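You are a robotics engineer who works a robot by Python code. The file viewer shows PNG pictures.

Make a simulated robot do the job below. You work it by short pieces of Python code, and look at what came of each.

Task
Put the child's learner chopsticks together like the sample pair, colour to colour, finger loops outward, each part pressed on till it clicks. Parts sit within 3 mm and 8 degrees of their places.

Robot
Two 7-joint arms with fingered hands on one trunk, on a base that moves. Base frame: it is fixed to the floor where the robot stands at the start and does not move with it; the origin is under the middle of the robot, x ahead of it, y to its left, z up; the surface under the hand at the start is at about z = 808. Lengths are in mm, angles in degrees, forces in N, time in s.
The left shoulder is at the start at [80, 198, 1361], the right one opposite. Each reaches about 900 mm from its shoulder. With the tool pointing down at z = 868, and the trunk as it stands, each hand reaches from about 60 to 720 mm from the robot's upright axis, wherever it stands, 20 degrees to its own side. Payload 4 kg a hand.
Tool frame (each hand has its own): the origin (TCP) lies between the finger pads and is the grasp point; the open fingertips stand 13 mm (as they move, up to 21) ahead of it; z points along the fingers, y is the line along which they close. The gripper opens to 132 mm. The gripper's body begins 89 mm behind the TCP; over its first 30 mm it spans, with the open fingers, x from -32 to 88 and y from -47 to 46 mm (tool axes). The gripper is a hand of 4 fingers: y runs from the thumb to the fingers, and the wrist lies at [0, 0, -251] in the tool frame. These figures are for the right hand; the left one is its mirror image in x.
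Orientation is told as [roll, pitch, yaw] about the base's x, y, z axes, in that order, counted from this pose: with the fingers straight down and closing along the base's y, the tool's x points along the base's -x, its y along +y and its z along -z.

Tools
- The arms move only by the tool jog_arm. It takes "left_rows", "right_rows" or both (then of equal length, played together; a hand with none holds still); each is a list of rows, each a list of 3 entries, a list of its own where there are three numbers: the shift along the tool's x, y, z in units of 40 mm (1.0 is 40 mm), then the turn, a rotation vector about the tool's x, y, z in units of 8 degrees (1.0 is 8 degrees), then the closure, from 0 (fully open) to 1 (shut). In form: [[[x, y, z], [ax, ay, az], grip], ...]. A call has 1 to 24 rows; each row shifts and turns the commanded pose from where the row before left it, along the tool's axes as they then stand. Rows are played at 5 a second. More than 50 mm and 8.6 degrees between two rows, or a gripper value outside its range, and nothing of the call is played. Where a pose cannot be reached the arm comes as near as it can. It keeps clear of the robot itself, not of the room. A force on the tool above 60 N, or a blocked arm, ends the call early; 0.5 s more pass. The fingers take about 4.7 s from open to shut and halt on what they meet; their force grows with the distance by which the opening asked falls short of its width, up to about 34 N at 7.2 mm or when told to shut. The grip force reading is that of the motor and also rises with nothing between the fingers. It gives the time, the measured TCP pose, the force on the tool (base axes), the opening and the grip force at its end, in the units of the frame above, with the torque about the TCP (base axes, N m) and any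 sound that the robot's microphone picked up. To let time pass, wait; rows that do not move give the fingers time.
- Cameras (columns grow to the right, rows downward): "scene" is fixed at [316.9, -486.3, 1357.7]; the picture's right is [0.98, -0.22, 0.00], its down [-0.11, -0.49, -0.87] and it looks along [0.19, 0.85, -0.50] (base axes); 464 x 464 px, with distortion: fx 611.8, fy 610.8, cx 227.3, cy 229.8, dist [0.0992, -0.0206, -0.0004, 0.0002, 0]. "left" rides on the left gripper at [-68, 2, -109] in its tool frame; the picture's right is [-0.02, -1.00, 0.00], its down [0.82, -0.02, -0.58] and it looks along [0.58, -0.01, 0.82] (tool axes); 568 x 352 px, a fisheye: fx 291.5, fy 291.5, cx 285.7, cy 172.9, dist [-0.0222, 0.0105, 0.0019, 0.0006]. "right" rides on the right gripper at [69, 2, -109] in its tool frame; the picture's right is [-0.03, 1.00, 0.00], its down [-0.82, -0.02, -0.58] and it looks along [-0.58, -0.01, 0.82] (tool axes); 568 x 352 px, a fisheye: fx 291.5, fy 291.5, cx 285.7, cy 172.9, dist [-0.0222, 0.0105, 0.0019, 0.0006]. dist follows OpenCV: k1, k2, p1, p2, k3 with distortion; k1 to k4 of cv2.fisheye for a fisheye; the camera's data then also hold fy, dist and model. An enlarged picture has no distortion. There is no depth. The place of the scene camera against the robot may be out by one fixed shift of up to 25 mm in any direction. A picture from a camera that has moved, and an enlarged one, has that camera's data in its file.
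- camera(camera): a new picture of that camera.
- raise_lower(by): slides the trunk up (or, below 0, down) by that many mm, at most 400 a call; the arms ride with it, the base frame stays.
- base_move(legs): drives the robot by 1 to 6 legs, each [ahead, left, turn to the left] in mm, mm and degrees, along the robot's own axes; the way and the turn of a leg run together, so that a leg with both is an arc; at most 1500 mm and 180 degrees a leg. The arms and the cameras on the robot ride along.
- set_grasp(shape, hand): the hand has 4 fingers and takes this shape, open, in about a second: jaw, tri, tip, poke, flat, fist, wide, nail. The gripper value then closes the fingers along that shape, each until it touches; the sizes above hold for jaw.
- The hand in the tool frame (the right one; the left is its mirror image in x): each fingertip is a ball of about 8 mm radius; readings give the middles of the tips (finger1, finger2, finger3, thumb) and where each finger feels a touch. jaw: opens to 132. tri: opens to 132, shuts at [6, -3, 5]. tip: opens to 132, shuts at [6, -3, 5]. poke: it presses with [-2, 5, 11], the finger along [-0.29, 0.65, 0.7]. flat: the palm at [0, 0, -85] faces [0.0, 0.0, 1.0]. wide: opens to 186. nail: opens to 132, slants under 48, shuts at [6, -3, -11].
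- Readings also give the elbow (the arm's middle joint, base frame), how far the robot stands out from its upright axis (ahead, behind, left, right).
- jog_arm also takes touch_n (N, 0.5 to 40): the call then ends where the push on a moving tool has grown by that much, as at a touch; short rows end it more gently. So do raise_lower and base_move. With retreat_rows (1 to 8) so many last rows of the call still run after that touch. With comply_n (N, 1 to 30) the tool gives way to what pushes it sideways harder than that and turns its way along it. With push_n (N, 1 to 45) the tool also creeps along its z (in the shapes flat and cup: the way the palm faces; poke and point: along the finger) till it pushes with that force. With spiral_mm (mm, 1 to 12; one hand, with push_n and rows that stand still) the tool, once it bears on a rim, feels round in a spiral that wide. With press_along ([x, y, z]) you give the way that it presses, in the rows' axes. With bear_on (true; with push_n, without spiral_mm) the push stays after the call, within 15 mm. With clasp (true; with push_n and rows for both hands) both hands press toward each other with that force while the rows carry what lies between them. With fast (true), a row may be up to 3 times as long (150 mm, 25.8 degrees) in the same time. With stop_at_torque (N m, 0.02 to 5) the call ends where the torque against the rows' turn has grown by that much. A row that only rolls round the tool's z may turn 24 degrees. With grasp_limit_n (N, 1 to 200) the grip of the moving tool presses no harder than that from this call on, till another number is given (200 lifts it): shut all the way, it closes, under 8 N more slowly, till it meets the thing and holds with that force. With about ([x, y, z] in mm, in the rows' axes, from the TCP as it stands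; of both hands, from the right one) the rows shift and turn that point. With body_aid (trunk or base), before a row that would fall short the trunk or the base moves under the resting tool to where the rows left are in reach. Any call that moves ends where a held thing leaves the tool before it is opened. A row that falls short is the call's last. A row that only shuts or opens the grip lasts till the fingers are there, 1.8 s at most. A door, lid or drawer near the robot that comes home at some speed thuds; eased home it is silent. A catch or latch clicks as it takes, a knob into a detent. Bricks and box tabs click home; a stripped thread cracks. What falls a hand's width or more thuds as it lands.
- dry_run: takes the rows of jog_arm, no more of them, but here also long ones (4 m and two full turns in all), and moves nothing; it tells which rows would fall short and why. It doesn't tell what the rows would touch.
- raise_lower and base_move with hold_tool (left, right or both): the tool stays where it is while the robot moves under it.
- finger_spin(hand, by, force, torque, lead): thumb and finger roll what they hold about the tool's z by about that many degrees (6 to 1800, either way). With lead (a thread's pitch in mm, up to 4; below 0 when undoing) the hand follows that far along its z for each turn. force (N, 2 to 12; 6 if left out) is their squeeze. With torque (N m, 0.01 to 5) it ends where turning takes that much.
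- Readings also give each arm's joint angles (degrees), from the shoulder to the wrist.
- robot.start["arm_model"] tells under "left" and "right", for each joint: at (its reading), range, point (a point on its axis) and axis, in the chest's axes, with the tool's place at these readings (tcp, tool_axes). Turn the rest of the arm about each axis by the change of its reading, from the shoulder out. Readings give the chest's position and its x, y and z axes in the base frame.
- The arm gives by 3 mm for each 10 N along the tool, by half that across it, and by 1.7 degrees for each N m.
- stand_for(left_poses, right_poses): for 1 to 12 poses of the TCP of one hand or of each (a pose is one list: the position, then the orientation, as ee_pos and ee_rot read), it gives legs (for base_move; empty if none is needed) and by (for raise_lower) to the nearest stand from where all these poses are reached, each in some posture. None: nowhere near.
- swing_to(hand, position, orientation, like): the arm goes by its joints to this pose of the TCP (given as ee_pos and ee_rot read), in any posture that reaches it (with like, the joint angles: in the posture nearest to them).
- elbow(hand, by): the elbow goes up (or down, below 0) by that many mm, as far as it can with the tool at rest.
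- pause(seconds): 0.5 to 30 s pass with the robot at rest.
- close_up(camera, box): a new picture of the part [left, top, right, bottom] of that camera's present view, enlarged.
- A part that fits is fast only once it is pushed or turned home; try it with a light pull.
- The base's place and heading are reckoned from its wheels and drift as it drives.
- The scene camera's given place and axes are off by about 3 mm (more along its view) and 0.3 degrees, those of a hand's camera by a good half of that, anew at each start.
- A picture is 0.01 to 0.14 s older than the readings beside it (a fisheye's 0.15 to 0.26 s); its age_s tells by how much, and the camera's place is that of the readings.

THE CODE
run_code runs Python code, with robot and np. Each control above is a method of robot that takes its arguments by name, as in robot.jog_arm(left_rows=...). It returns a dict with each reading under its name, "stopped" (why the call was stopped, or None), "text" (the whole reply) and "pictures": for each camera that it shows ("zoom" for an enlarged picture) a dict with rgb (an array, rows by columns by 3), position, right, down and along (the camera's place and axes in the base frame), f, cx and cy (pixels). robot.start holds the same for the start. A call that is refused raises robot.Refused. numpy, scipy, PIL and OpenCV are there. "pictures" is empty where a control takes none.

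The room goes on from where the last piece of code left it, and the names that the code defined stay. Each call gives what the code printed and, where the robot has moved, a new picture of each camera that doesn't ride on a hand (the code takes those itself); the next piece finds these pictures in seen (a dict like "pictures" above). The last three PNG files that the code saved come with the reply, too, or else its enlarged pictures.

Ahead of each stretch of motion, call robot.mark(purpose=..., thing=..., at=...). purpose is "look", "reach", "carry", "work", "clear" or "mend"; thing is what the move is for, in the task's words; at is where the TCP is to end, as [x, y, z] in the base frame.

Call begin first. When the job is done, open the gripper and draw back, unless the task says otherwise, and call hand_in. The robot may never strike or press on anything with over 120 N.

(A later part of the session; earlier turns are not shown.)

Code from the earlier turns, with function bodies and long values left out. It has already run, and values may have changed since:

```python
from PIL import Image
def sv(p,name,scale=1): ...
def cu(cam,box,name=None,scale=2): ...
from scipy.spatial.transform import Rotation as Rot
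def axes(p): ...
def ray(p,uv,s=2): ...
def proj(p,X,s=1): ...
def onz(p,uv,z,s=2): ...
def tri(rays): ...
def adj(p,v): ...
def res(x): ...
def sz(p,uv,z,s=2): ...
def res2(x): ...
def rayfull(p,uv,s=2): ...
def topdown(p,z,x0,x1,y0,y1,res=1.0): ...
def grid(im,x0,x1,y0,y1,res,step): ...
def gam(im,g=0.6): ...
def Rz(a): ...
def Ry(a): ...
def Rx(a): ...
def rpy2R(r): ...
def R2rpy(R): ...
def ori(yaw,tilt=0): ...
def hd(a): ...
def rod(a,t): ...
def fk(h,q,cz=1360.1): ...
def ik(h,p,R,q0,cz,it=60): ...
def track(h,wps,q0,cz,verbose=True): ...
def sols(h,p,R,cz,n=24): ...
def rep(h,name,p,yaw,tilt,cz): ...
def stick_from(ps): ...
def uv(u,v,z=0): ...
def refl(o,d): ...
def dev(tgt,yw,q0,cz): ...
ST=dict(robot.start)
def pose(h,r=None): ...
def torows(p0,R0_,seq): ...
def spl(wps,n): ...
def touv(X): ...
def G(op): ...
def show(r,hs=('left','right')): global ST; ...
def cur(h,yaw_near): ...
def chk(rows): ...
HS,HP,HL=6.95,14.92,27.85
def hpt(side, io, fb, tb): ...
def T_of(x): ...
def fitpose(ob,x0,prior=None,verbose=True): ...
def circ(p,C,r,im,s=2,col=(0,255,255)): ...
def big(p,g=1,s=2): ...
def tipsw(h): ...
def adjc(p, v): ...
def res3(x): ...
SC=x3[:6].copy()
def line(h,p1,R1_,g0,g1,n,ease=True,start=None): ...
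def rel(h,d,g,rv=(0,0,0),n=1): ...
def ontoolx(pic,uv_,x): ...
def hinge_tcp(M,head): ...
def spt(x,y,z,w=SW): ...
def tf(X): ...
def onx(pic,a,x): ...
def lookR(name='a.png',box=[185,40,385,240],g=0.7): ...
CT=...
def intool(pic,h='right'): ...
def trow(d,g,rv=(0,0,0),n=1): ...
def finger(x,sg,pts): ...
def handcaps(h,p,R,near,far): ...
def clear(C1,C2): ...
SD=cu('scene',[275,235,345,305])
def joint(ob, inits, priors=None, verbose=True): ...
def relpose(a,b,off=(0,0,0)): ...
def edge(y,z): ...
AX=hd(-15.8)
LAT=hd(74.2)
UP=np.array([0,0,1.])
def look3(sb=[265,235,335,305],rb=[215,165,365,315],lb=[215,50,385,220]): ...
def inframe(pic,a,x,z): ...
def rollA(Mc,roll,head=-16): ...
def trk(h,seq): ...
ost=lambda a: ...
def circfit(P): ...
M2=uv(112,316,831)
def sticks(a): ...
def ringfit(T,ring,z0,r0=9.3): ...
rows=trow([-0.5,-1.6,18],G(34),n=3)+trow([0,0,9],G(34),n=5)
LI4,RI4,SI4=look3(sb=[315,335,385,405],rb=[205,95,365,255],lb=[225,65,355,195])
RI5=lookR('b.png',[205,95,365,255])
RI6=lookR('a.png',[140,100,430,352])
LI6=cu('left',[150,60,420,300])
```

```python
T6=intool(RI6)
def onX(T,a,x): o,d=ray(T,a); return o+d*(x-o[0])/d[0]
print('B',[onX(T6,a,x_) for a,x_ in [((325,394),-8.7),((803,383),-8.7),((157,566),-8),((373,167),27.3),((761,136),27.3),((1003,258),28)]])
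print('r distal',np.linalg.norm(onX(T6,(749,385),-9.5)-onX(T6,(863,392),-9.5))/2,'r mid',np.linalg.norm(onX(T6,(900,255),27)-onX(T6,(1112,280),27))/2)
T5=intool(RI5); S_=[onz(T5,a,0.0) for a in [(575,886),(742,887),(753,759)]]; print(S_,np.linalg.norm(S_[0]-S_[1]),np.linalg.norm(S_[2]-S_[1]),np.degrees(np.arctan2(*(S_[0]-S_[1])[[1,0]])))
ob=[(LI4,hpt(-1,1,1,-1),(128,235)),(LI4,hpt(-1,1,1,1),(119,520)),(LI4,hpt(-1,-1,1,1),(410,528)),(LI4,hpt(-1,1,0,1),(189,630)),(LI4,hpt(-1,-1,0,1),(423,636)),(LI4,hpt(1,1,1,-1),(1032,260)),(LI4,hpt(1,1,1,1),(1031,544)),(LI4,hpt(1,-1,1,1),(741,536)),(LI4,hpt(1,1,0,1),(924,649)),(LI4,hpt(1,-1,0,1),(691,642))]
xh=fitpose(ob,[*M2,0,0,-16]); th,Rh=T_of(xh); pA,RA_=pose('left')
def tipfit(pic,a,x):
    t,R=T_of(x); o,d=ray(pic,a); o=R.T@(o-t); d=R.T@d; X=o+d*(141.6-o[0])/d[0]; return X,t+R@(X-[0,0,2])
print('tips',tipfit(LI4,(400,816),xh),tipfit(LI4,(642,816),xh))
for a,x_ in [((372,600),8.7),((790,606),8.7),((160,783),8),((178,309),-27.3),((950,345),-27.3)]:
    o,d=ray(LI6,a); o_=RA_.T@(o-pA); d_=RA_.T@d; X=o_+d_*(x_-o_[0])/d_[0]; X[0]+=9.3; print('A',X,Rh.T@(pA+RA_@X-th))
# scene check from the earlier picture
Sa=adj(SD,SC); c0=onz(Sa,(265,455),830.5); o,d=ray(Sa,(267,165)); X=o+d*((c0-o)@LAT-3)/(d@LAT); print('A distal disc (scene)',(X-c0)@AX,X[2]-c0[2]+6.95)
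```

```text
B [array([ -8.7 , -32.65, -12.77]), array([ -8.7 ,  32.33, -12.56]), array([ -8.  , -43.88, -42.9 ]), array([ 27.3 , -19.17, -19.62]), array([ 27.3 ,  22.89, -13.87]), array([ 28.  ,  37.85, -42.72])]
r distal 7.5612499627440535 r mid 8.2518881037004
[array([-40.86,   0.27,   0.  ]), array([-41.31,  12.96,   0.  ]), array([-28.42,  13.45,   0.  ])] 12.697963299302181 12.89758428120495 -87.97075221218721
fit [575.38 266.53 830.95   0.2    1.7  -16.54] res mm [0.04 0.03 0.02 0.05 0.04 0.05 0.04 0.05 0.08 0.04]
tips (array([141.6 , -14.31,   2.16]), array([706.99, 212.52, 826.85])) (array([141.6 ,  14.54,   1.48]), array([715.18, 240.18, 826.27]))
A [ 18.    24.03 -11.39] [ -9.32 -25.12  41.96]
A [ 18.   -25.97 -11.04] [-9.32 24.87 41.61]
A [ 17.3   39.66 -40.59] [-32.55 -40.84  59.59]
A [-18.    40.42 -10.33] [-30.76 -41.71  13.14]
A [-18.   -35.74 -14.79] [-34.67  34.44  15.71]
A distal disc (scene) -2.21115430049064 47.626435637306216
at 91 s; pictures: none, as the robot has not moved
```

```python
AX=hd(-16.4); LAT=hd(73.6)
Rb=Rot.from_rotvec(np.radians(1.7)*LAT).as_matrix()@ori(75.6,0)
mt=np.array([708.3,211.5,827.2])+13*AX+[0,0,1.5]; pb=mt-Rb@[-35.5,13.3,7.5]; print(pb,touv(pb),R2rpy(Rb))
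robot.mark(purpose='carry',thing='green finger loop',at=[float(v) for v in pb])
c=cur('right',161); n=14
seq=spl([c+[1],[*uv(265,205,860),95,0,1],[*pb,75.6,0,1]],n-1)
seq=seq[:-1]+[(0.3*seq[-2][0]+0.7*seq[-1][0],seq[-1][1],1),seq[-1]]
seq=[(a,Rot.from_rotvec(np.radians(1.7*(i+1)/n)*LAT).as_matrix()@b,g) for i,(a,b,g) in enumerate(seq)]
print([clear(sticks((pA,RA_)),handcaps('right',b[0],b[1],'shut','jaw24')+[(b[0]+b[1]@[-35.5,7,7.5],b[0]+b[1]@[-18,0,7.5],11)])[0] for b in seq])
rows=torows(*pose('right'),seq); chk(rows)
d=robot.dry_run(right_rows=rows); print(d['text'])
if 'fall short' not in d['text']:
    show(robot.jog_arm(right_rows=rows))
    LJ,RJ,SJ=look3(sb=[365,230,435,300],rb=[245,130,365,250],lb=[245,130,305,190])
    LJ2=cu('left',[225,65,355,195])
```

```text
[725.03 170.08 835.77] [282.45 263.12 835.77] [ 1.7  -0.06 75.6 ]
[194.2, 179.8, 165.6, 152.1, 138.5, 123.9, 108.8, 93.9, 73.8, 54.0, 32.9, 11.3, 4.4, 4.9]
n 14 max step 22.7 mm 6.6 deg
every row is in reach
right fingertips at the last pose, as now bent (base frame): [[717.0, 154.0, 833.0], [714.0, 192.0, 832.0], [746.0, 183.0, 831.0], [726.0, 151.0, 834.0]]
t 94.6 stopped None chest [90.1, 307.5, 1259.6]
  left [564.4, 268.9, 852.1] [-0.1, 49.9, 163.7] F [-0.1, 0.5, 0.1] T [-0.01, 0.04, -0.01] op 31.2 gf 15.8
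    tips [[-17.8, 26.8, 5.1], [18.0, 5.1, -1.0], [18.2, -6.0, -0.3], [-17.4, -27.5, 5.6]] q [-40.8, -40.3, 56.1, 87.3, -3.8, -67.9, -42.6]
  right [725.7, 171.2, 836.0] [1.6, 0.0, 75.5] F [0.5, 0.5, -0.1] T [-0.04, 0.0, 0.02] op 16.6 gf 20.2
    tips [[18.1, 7.0, 4.5], [-18.2, 18.0, 5.1], [-18.6, -18.8, 4.6], [19.4, -9.3, 1.8]] q [-6.2, 34.7, 26.4, 38.6, 136.2, 125.9, -23.8]
  * left_touch [[-17.7, 21.9, 4.6], None, None, [-18.1, -22.2, 4.9]]
  * right_touch [None, [-18.1, 10.5, 4.9], [-18.1, -12.1, 5.3], None]
  * right joints allow a turn about the tool's z of [200.0, -150.0]
at 97 s; pictures: scene, a.png, b.png, c.png
```

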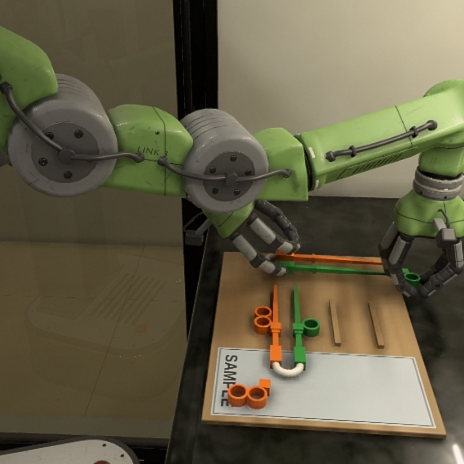

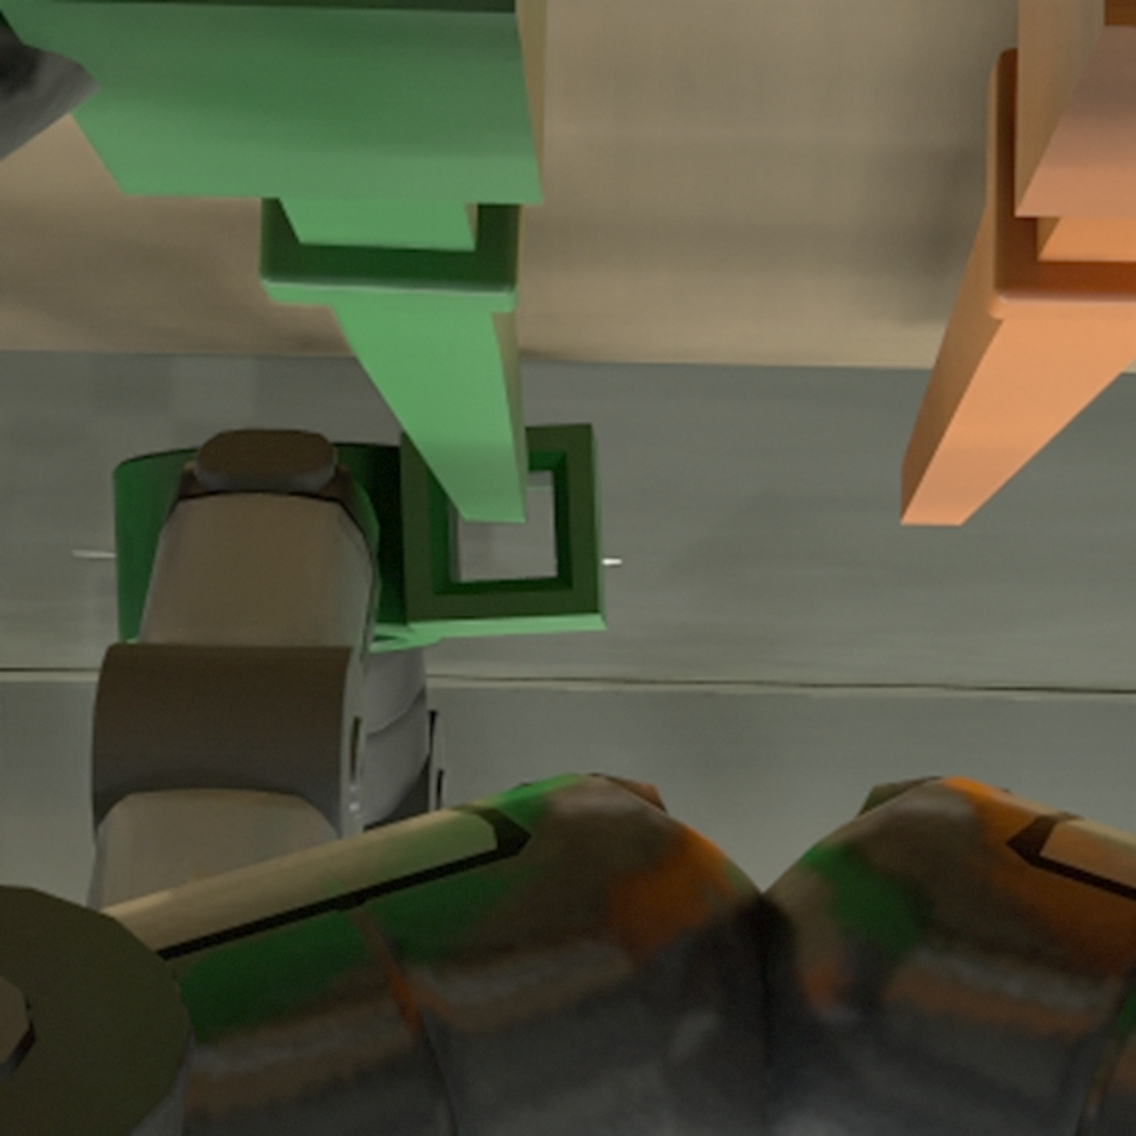

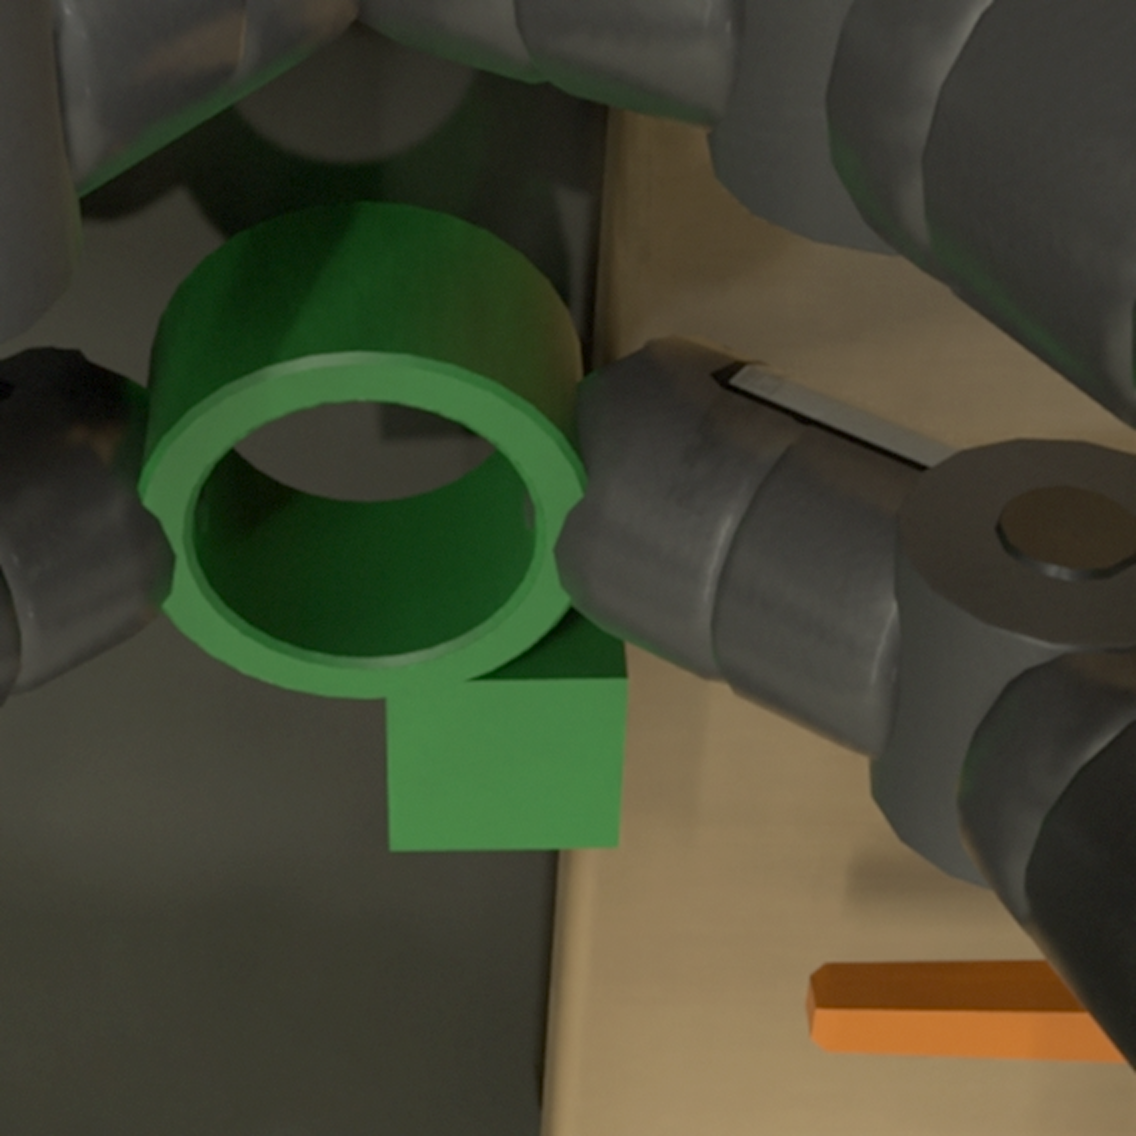

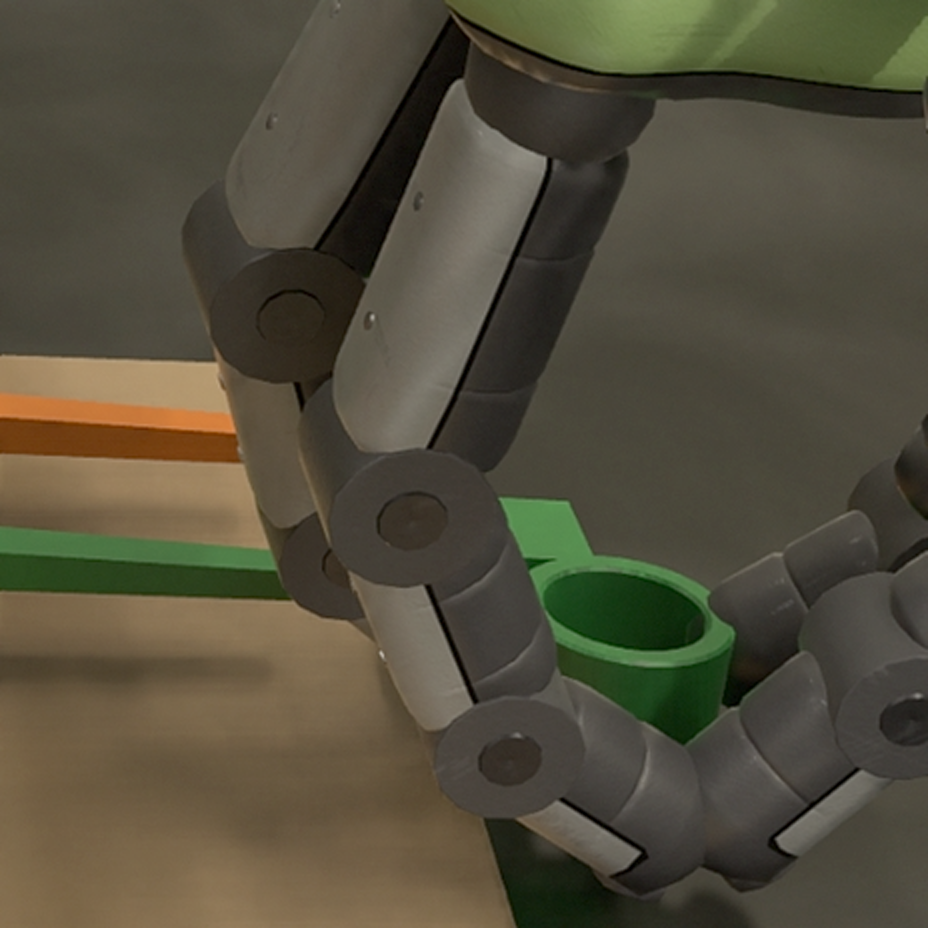

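```python
def lpt(x,y,z): return np.array([x,6.75*y,6.75*z])
hob=lambda pic,pts:[('l',pic,'h',X,a) for X,a in zip([hpt(-1,1,1,-1),hpt(-1,1,1,1),hpt(-1,-1,1,1),hpt(-1,1,0,1),hpt(-1,-1,0,1),hpt(1,1,1,-1),hpt(1,1,1,1),hpt(1,-1,1,1),hpt(1,1,0,1),hpt(1,-1,0,1)],pts)]
print(np.abs(LJ2['rgb'][110:330,60:520].astype(float)-LI4['rgb'][110:330,60:520]).mean())
ob=hob(LJ2,[(128,235),(119,520),(410,528),(189,630),(423,636),(1032,260),(1031,544),(741,536),(924,649),(691,642)])
TX=141.6
ob+=[('l',LJ,'h',hpt(-1,1,0,1),(122,193)),('l',LJ,'h',hpt(-1,-1,0,1),(542,204)),
('l',LJ,'h',np.array([TX,-HP-2,2]),(466,520)),('l',LJ,'h',np.array([TX,-HP+2,2]),(526,521)),('l',LJ,'h',np.array([TX,HP-2,2]),(901,524)),('l',LJ,'h',np.array([TX,HP+2,2]),(962,525)),
('r',RJ,'h',np.array([TX,HP-2.4,1.7]),(826,1008)),('r',RJ,'h',np.array([TX,HP+1.6,1.7]),(829,1052)),
('l',LJ,'g',lpt(0,1,-1),(592,424)),('l',LJ,'g',lpt(0,1,1),(601,612)),('l',LJ,'g',lpt(0,-1,1),(407,620)),('l',LJ,'g',lpt(0,-1,-1),(400,432)),('l',LJ,'g',lpt(13,1,1),(606,629)),
('r',RJ,'g',lpt(0,-1,1),(626,677)),('r',RJ,'g',lpt(0,1,1),(619,848)),('r',RJ,'g',lpt(13,1,1),(390,852))]
J=joint(ob,{'h':list(xh),'g':[*mt,0,1.7,-16.4]})
rp=relpose(J['h'],J['g'],(0,-HP,0)); print(rp)
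print(tipfit(LJ,(496,520.5),xh))
```

```text
8.302272727272728
cams [[0.0, 0.0, 0.0, 0.0, 0.0, 0.0], [-0.17, 1.96, -0.93, 0.3, 0.19, -0.35], [0.17, -1.96, 0.93, -0.3, -0.25, 0.22]]
res/sigma [0.9 1.  0.3 1.  0.6 0.5 1.  0.3 1.6 0.2 1.1 0.5 4.2 4.2 3.8 3.  3.2 2.9 0.7 1.3 1.3 1.1 0.6 0.9 1.9 1.1]
h [576.14 265.21 832.6   -0.23   1.45 -16.3 ]
g [722.48 207.   829.33  -3.6    1.2  -14.82]
[156.83   0.11   0.63  -3.41  -0.26   1.48]
(array([141.6 , -14.06,   2.03]), array([707.06, 212.76, 826.72]))
at 97 s; pictures: none, as the robot has not moved
```

```python
def atx(pic,a,x,xx):
    t,R=T_of(x); o,d=ray(pic,a); o=R.T@(o-t); d=R.T@d; return o+d*(xx-o[0])/d[0]
print(atx(LJ,(500,522),xh,156.5),atx(LJ,(388,246),xh,28.5),atx(LJ,(496,520.5),xh,141.6),atx(LJ,(332,198.5),xh,0),atx(LJ,(931.5,524.5),xh,141.6))
Image.fromarray(big(LJ2,0.7)).save('a.png')
TJ=intool(RJ); S_=[onz(TJ,a,0.7) for a in [(390,852),(619,848),(626,677)]]; print(S_,np.degrees(np.arctan2(*(S_[0]-S_[1])[[1,0]])))
print([onz(TJ,a,8.0) for a in [(827,1030),(1100,1036)]])
```

```text
[156.5  -14.33   0.48] [ 28.5  -14.47   3.56] [141.6  -14.06   2.03] [  0.   -14.54   7.01] [141.6   15.07   1.6 ]
[array([-41.68,   0.7 ,   0.7 ]), array([-41.72,  13.68,   0.7 ]), array([-28.87,  13.72,   0.7 ])] -89.8453671363681
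[array([-65.68,  28.2 ,   8.  ]), array([-66.73,  45.78,   8.  ])]
at 97 s; pictures: a.png
```

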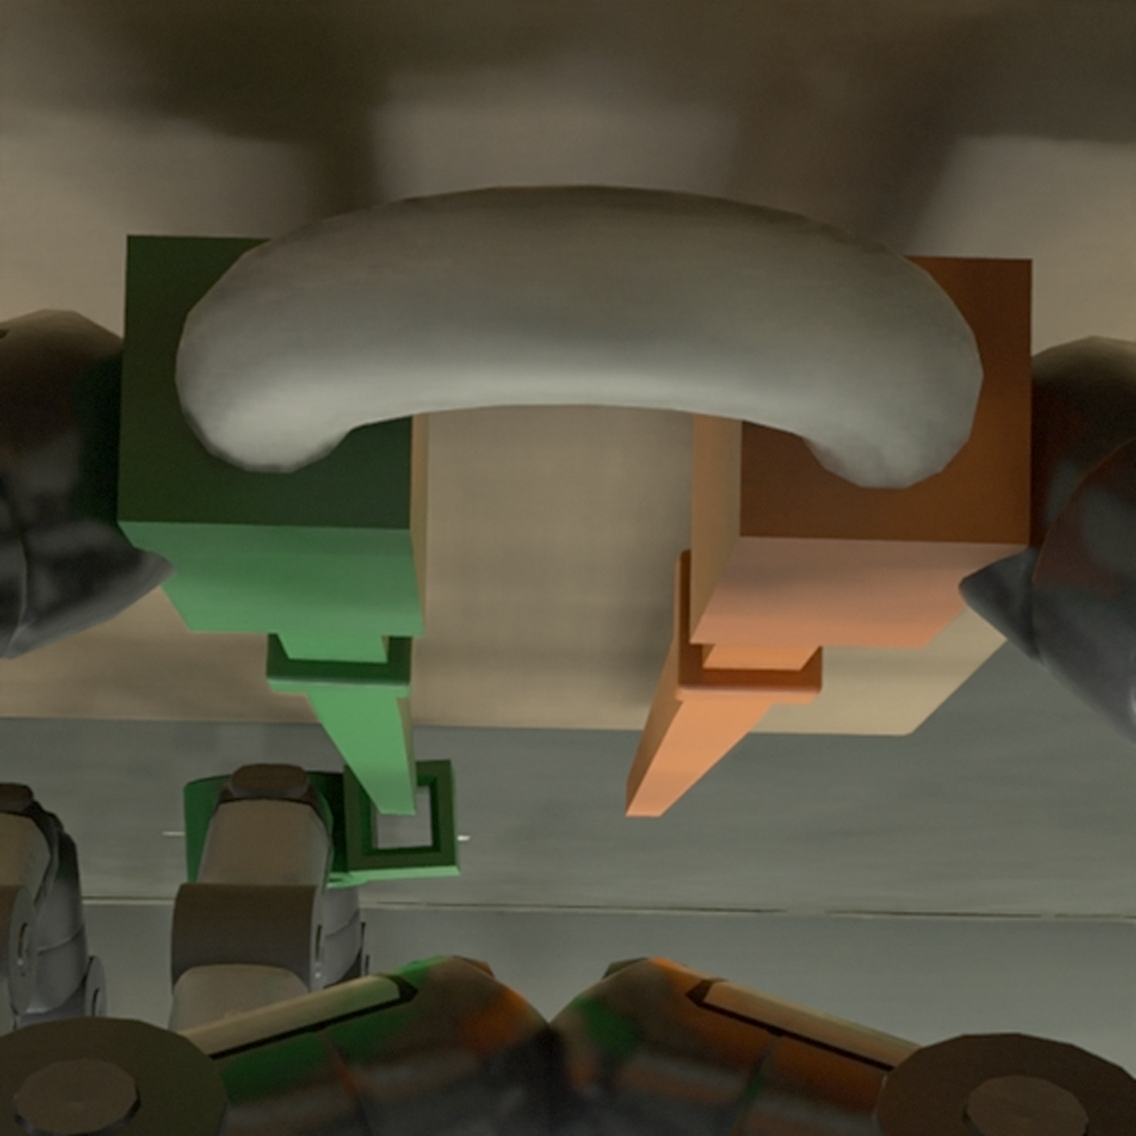

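```python
AS=Rz(-16.4)@Ry(1.7)@[1,0,0]
pB,RB_=pose('right'); pA,RA_=pose('left'); cm=np.array([-35.3,13.7,7.9]); m0=pB+RB_@cm; pinch=np.array([-17.7,0,5.2]); pp=pA+RA_@pinch
n=16; seqB=[];seqA=[]
for i in range(1,n+1):
    s_=min(1,i/3); r_=min(1,i/9); a_=float(np.clip((i-6)/9,0,1))
    R_=Rot.from_rotvec(np.radians(3.3*r_)*AS).as_matrix()@Rz(-0.7*r_)@RB_
    m=m0-AS*96*i/n+s_*(0.25*LAT-0.45*UP); seqB.append((m-R_@cm,R_,1))
    R_=Rot.from_rotvec(-np.radians(6*a_)*LAT).as_matrix()@RA_; seqA.append((pp-R_@pinch,R_,1))
print('lowest idle tip',[round((b[0]+b[1]@[18,0,15])[2],1) for b in seqB])
rB=torows(pB,RB_,seqB); rA=torows(pA,RA_,seqA)
d=robot.dry_run(left_rows=rA,right_rows=rB); print(d['text'])
robot.mark(purpose='work',thing='green finger loop onto the green stick',at=[float(v) for v in seqB[-1][0]-27*AS])
if 'fall short' not in d['text']:
    show(robot.jog_arm(left_rows=rA,right_rows=rB,touch_n=5))
    LK,RK,SK=look3(sb=[265,205,385,325],rb=[225,120,385,280],lb=[190,50,370,230])
```

```text
lowest idle tip [np.float64(820.7), np.float64(820.4), np.float64(820.1), np.float64(819.9), np.float64(819.8), np.float64(819.6), np.float64(819.4), np.float64(819.3), np.float64(819.1), np.float64(819.3), np.float64(819.5), np.float64(819.7), np.float64(819.8), np.float64(820.0), np.float64(820.2), np.float64(820.4)]
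every row is in reach
left fingertips at the last pose, as now bent (base frame): [[549.0, 246.0, 834.0], [569.0, 261.0, 868.0], [572.0, 273.0, 868.0], [564.0, 297.0, 834.0]]
right fingertips at the last pose, as now bent (base frame): [[621.0, 182.0, 831.0], [621.0, 219.0, 832.0], [656.0, 210.0, 831.0], [638.0, 177.0, 832.0]]
t 103.1 stopped None chest [88.7, 307.1, 1259.8]
  left [561.4, 269.2, 851.5] [-0.1, 56.2, 163.6] F [0.0, 0.5, -1.0] T [0.06, 0.01, 0.02] op 31.2 gf 15.0
    tips [[-17.8, 26.8, 5.1], [18.0, 5.1, -1.0], [18.2, -6.0, -0.3], [-17.4, -27.5, 5.6]] q [-42.4, -41.5, 51.9, 89.5, -12.8, -58.9, -39.7]
  right [634.1, 196.6, 836.2] [1.5, -3.6, 74.8] F [0.1, 0.7, 0.4] T [0.01, -0.05, 0.01] op 14.2 gf 28.4
    tips [[18.9, 4.6, 1.6], [-17.8, 15.6, 4.5], [-17.6, -16.1, 4.6], [17.8, -4.9, 1.4]] q [-8.9, 6.3, 46.1, 57.3, 129.3, 141.0, -29.5]
  * left_touch [[-18.2, 21.7, 4.8], None, None, [-18.2, -21.6, 5.4]]
  * right_touch [None, [-17.4, 10.9, 4.2], [-17.8, -12.5, 3.8], None]
  * left joints allow a turn about the tool's z of [130.0, -210.0]
  * right joints allow a turn about the tool's z of [220.0, -150.0]
at 105 s; pictures: scene, a.png, b.png, c.png
```

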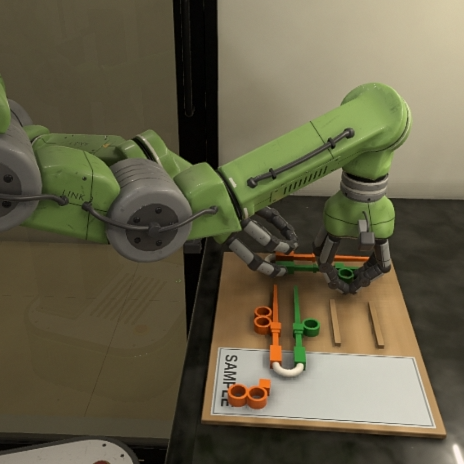

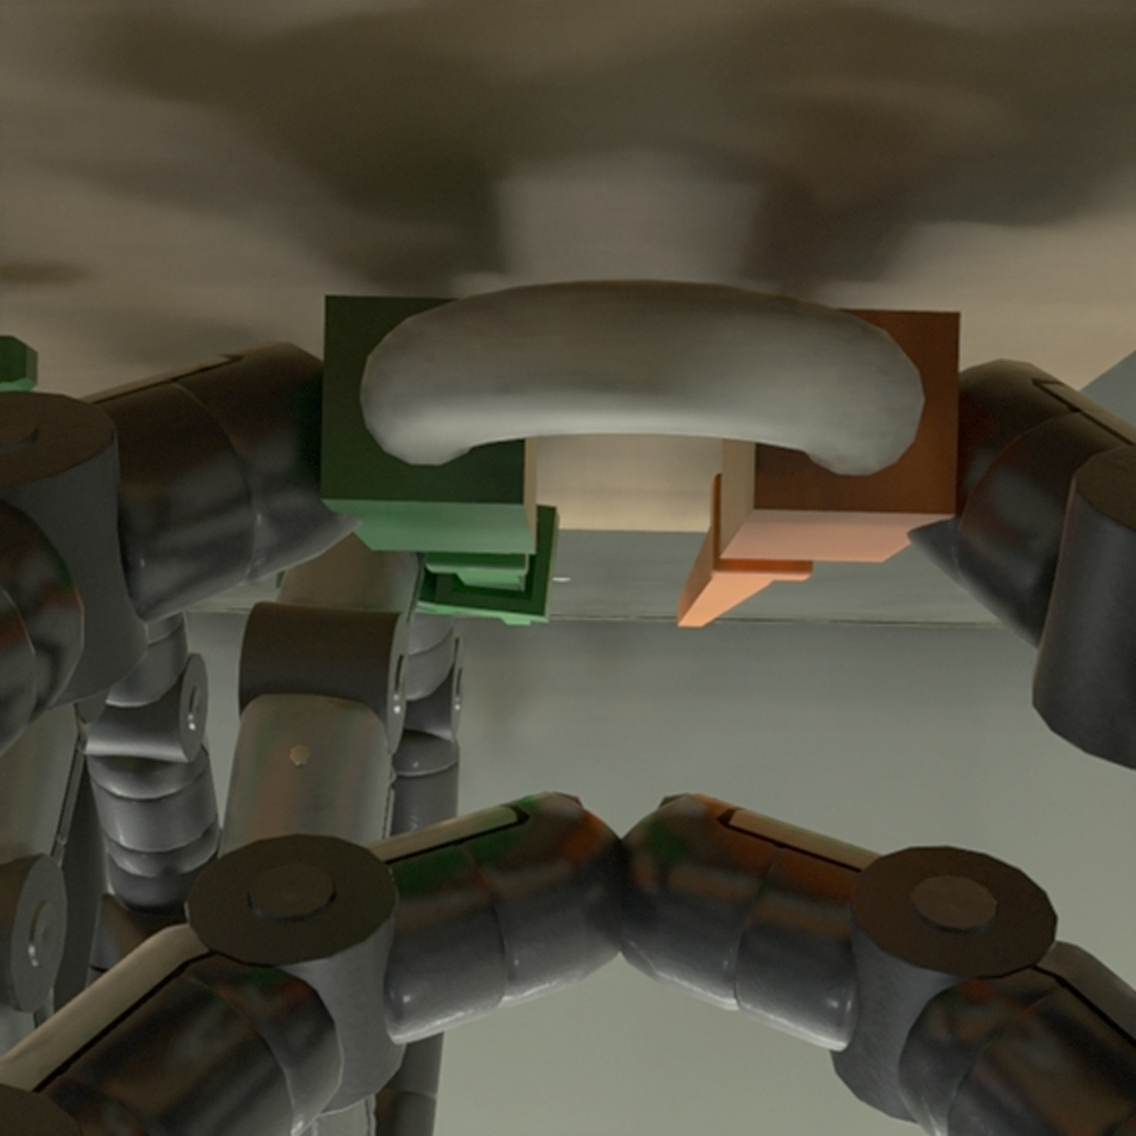

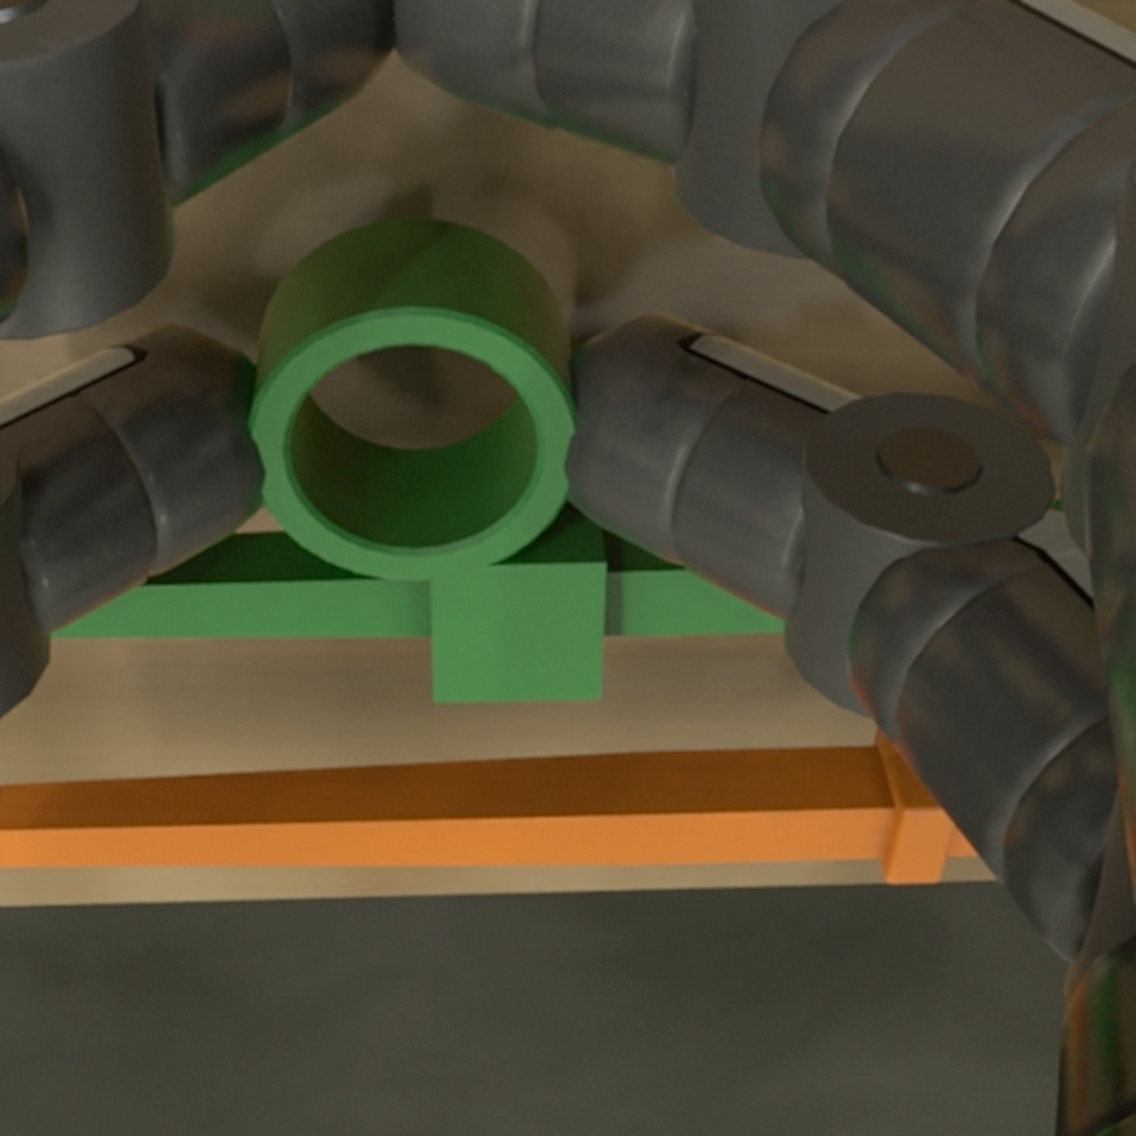

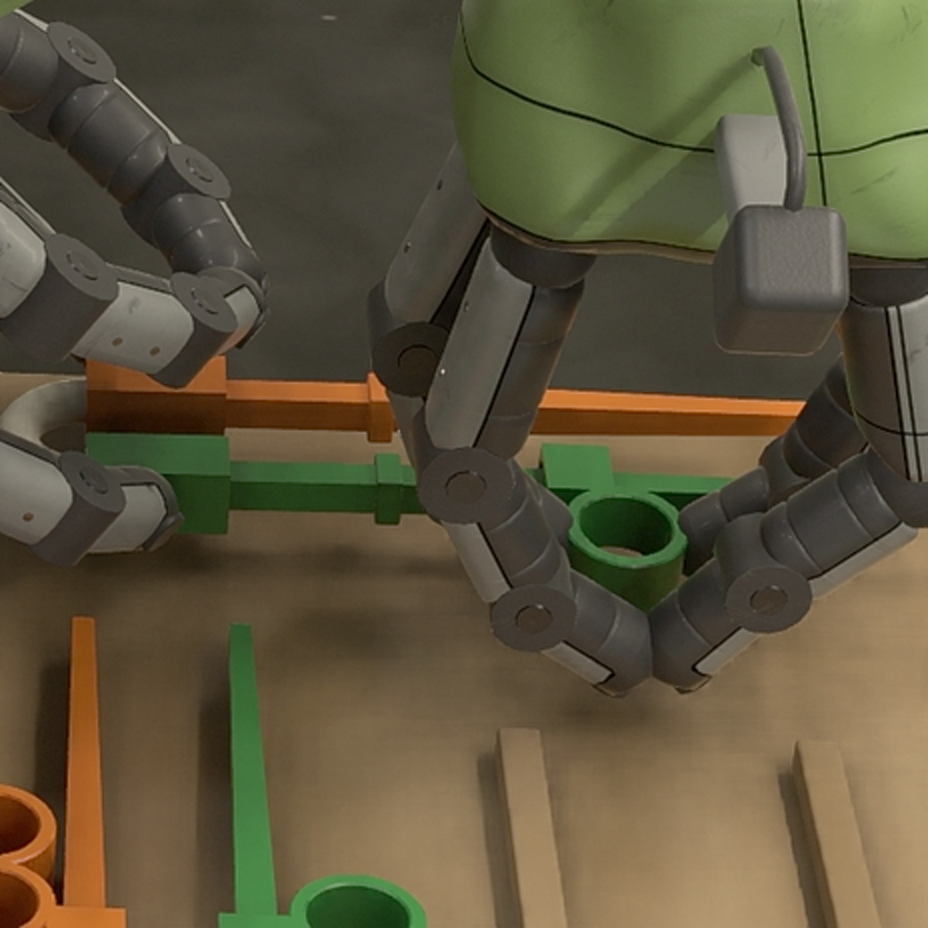

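```python
AS=Rz(-16.4)@Ry(1.0)@[1,0,0]
pB,RB_=pose('right'); m0=pB+RB_@cm; n=8; seqB=[]
for i in range(1,n+1):
    R_=Rot.from_rotvec(np.radians(-2*min(1,i/3))*AS).as_matrix()@RB_; seqB.append((m0-AS*27*i/n-R_@cm,R_,1))
show(robot.jog_arm(right_rows=torows(pB,RB_,seqB),touch_n=8))
LK,RK,SK=look3(sb=[265,215,355,305],rb=[225,120,385,280],lb=[170,50,370,250])
```

```text
t 108.9 stopped None chest [88.8, 307.0, 1259.8]
  left [561.5, 269.2, 851.5] [-0.1, 56.0, 163.6] F [-1.6, 1.5, -1.0] T [0.02, 0.07, -0.01] op 31.2 gf 15.4
    tips [[-17.8, 26.8, 5.1], [18.0, 5.1, -1.0], [18.2, -6.0, -0.3], [-17.4, -27.5, 5.6]] q [-42.4, -41.5, 51.9, 89.4, -12.8, -58.9, -39.8]
  right [608.0, 205.0, 838.7] [1.7, -1.4, 74.4] F [-0.3, -0.1, 0.0] T [0.01, 0.0, -0.01] op 16.1 gf 2.5
    tips [[18.9, 4.6, 1.6], [-17.8, 15.6, 4.5], [-18.4, -17.3, 4.5], [18.1, -5.6, 1.4]] q [-11.3, 0.6, 51.0, 59.0, 124.1, 145.4, -30.6]
  * left_touch [[-18.6, 22.4, 5.1], None, None, [-18.7, -21.7, 5.0]]
  * right_touch [None, [-18.5, 11.0, 3.7], [-18.9, -12.2, 5.1], None]
  * right joints allow a turn about the tool's z of [210.0, -160.0]
at 111 s; pictures: scene, a.png, b.png, c.png
```

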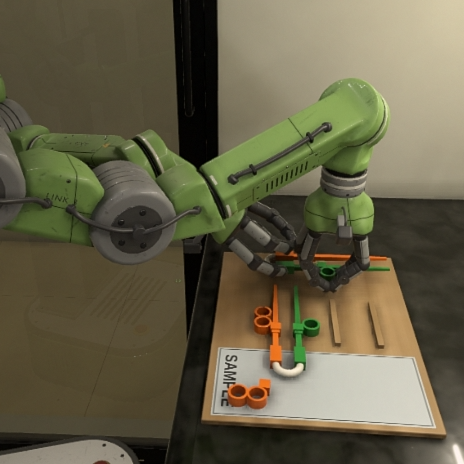

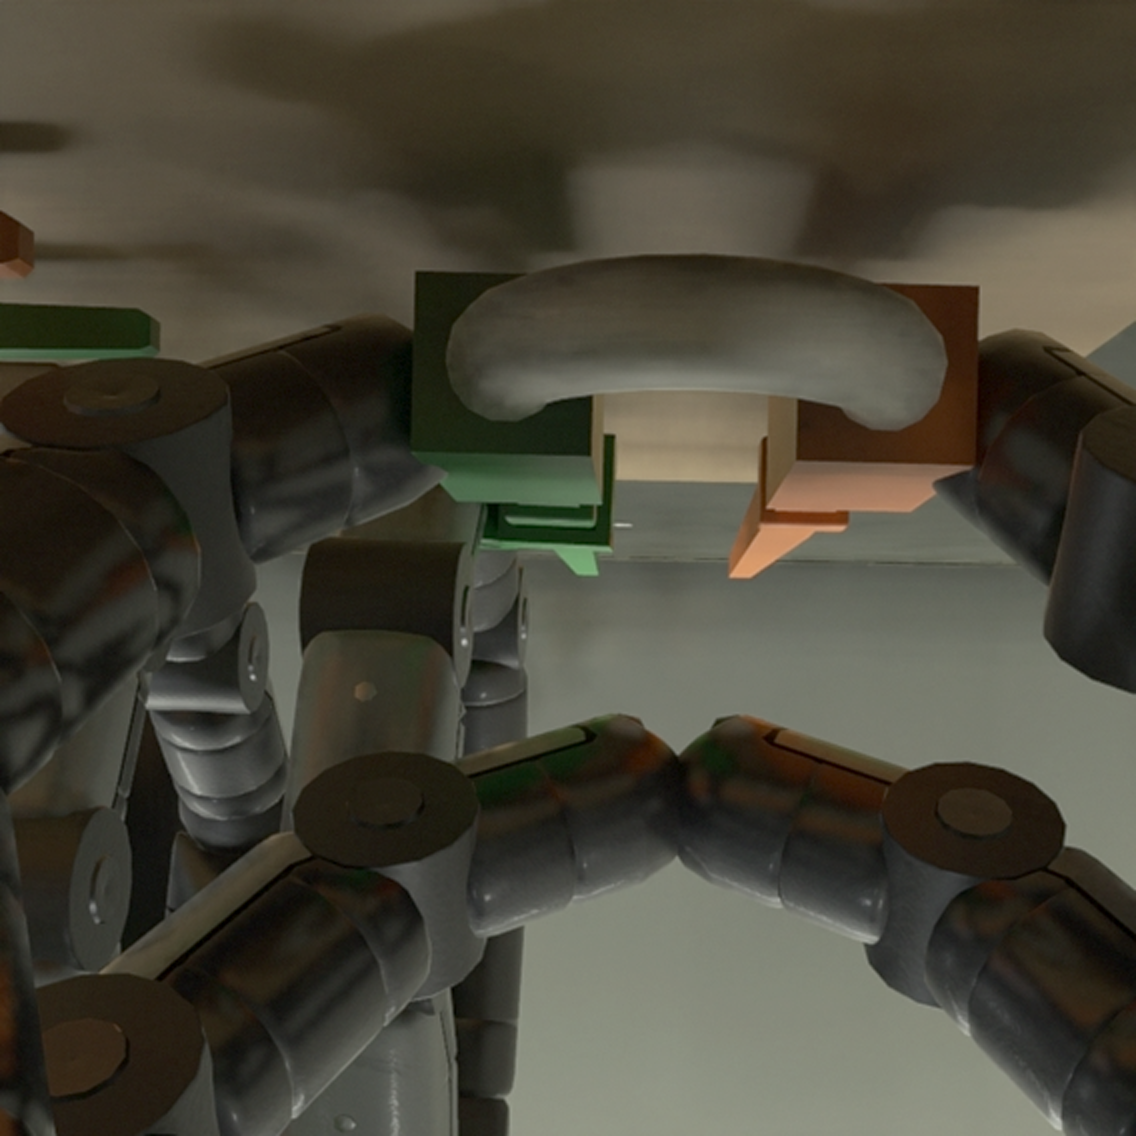

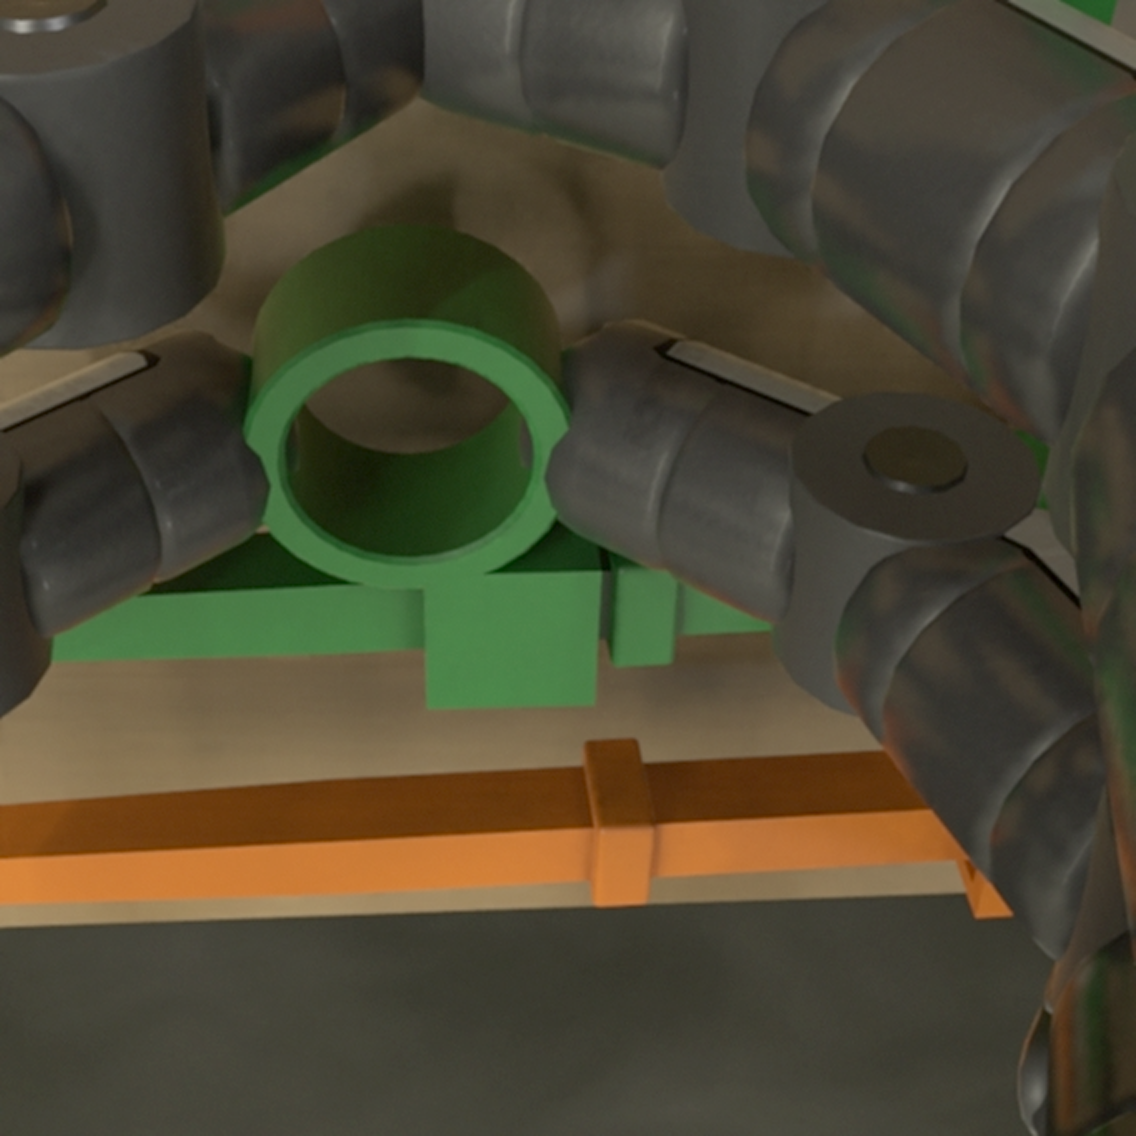

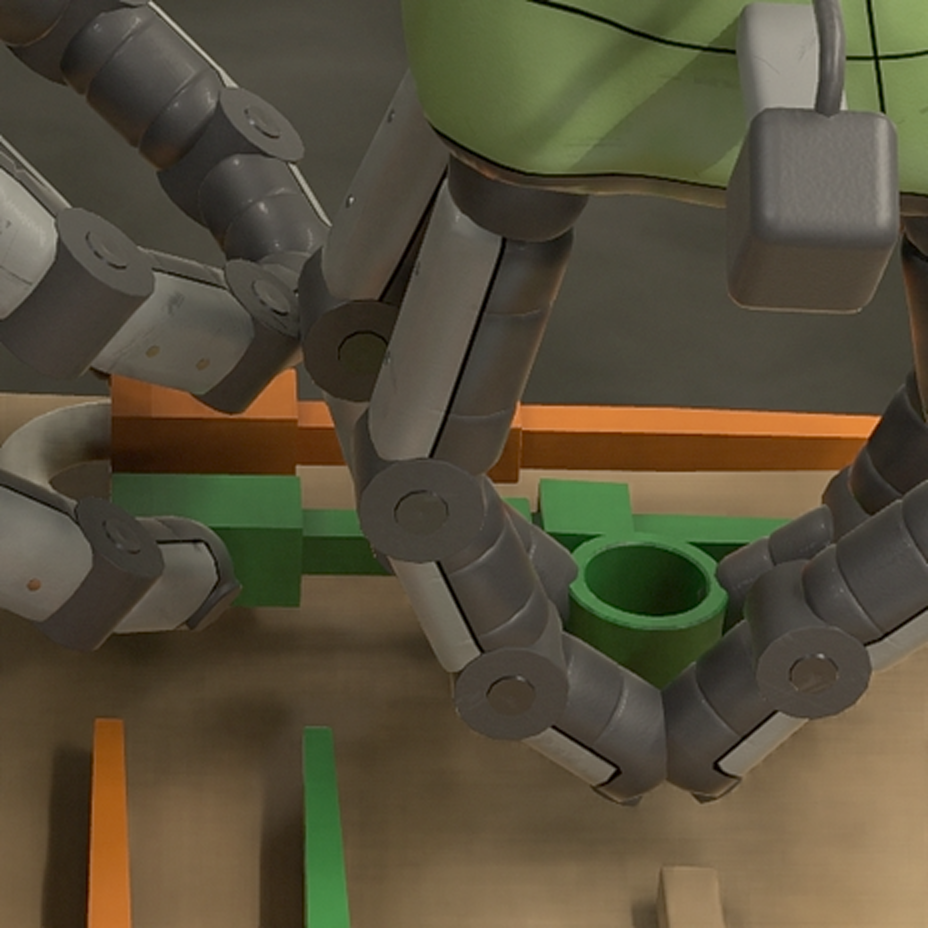

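```python
show(robot.jog_arm(right_rows=rel('right',-9*AS,1,n=6),touch_n=13,grasp_limit_n=20))
LK,RK,SK=look3(sb=[265,215,355,305],rb=[225,120,385,280],lb=[170,50,370,250])
```

```text
t 114.3 stopped None chest [88.8, 307.0, 1259.8]
  left [560.7, 270.7, 849.4] [-0.4, 55.9, 163.1] F [-4.8, 4.0, -0.9] T [0.08, 0.09, -0.1] op 31.7 gf 33.8
    tips [[-17.8, 26.8, 5.1], [17.7, 5.4, -2.2], [17.7, -4.6, -2.0], [-18.4, -25.5, 5.0]] q [-42.4, -41.9, 51.9, 89.7, -12.7, -58.8, -40.1]
  right [600.6, 206.6, 839.3] [2.0, -1.5, 74.3] F [4.9, -2.9, 0.3] T [0.07, 0.02, -0.1] op 12.6 gf 17.3
    tips [[17.6, 5.4, 3.3], [-17.9, 12.8, 4.5], [-18.1, -20.1, 4.9], [17.6, -5.7, 2.2]] q [-11.6, -1.2, 52.2, 60.0, 123.5, 146.4, -30.9]
  * left_touch [[-18.0, 22.5, 4.7], [25.3, 28.1, -8.4], None, [-18.1, -22.1, 4.9]]
  * right_touch [None, [-18.1, 8.6, 4.2], [-19.0, -14.6, 5.1], None]
  * right joints allow a turn about the tool's z of [210.0, -160.0]
  * heard snap
at 116 s; pictures: scene, a.png, b.png, c.png
```

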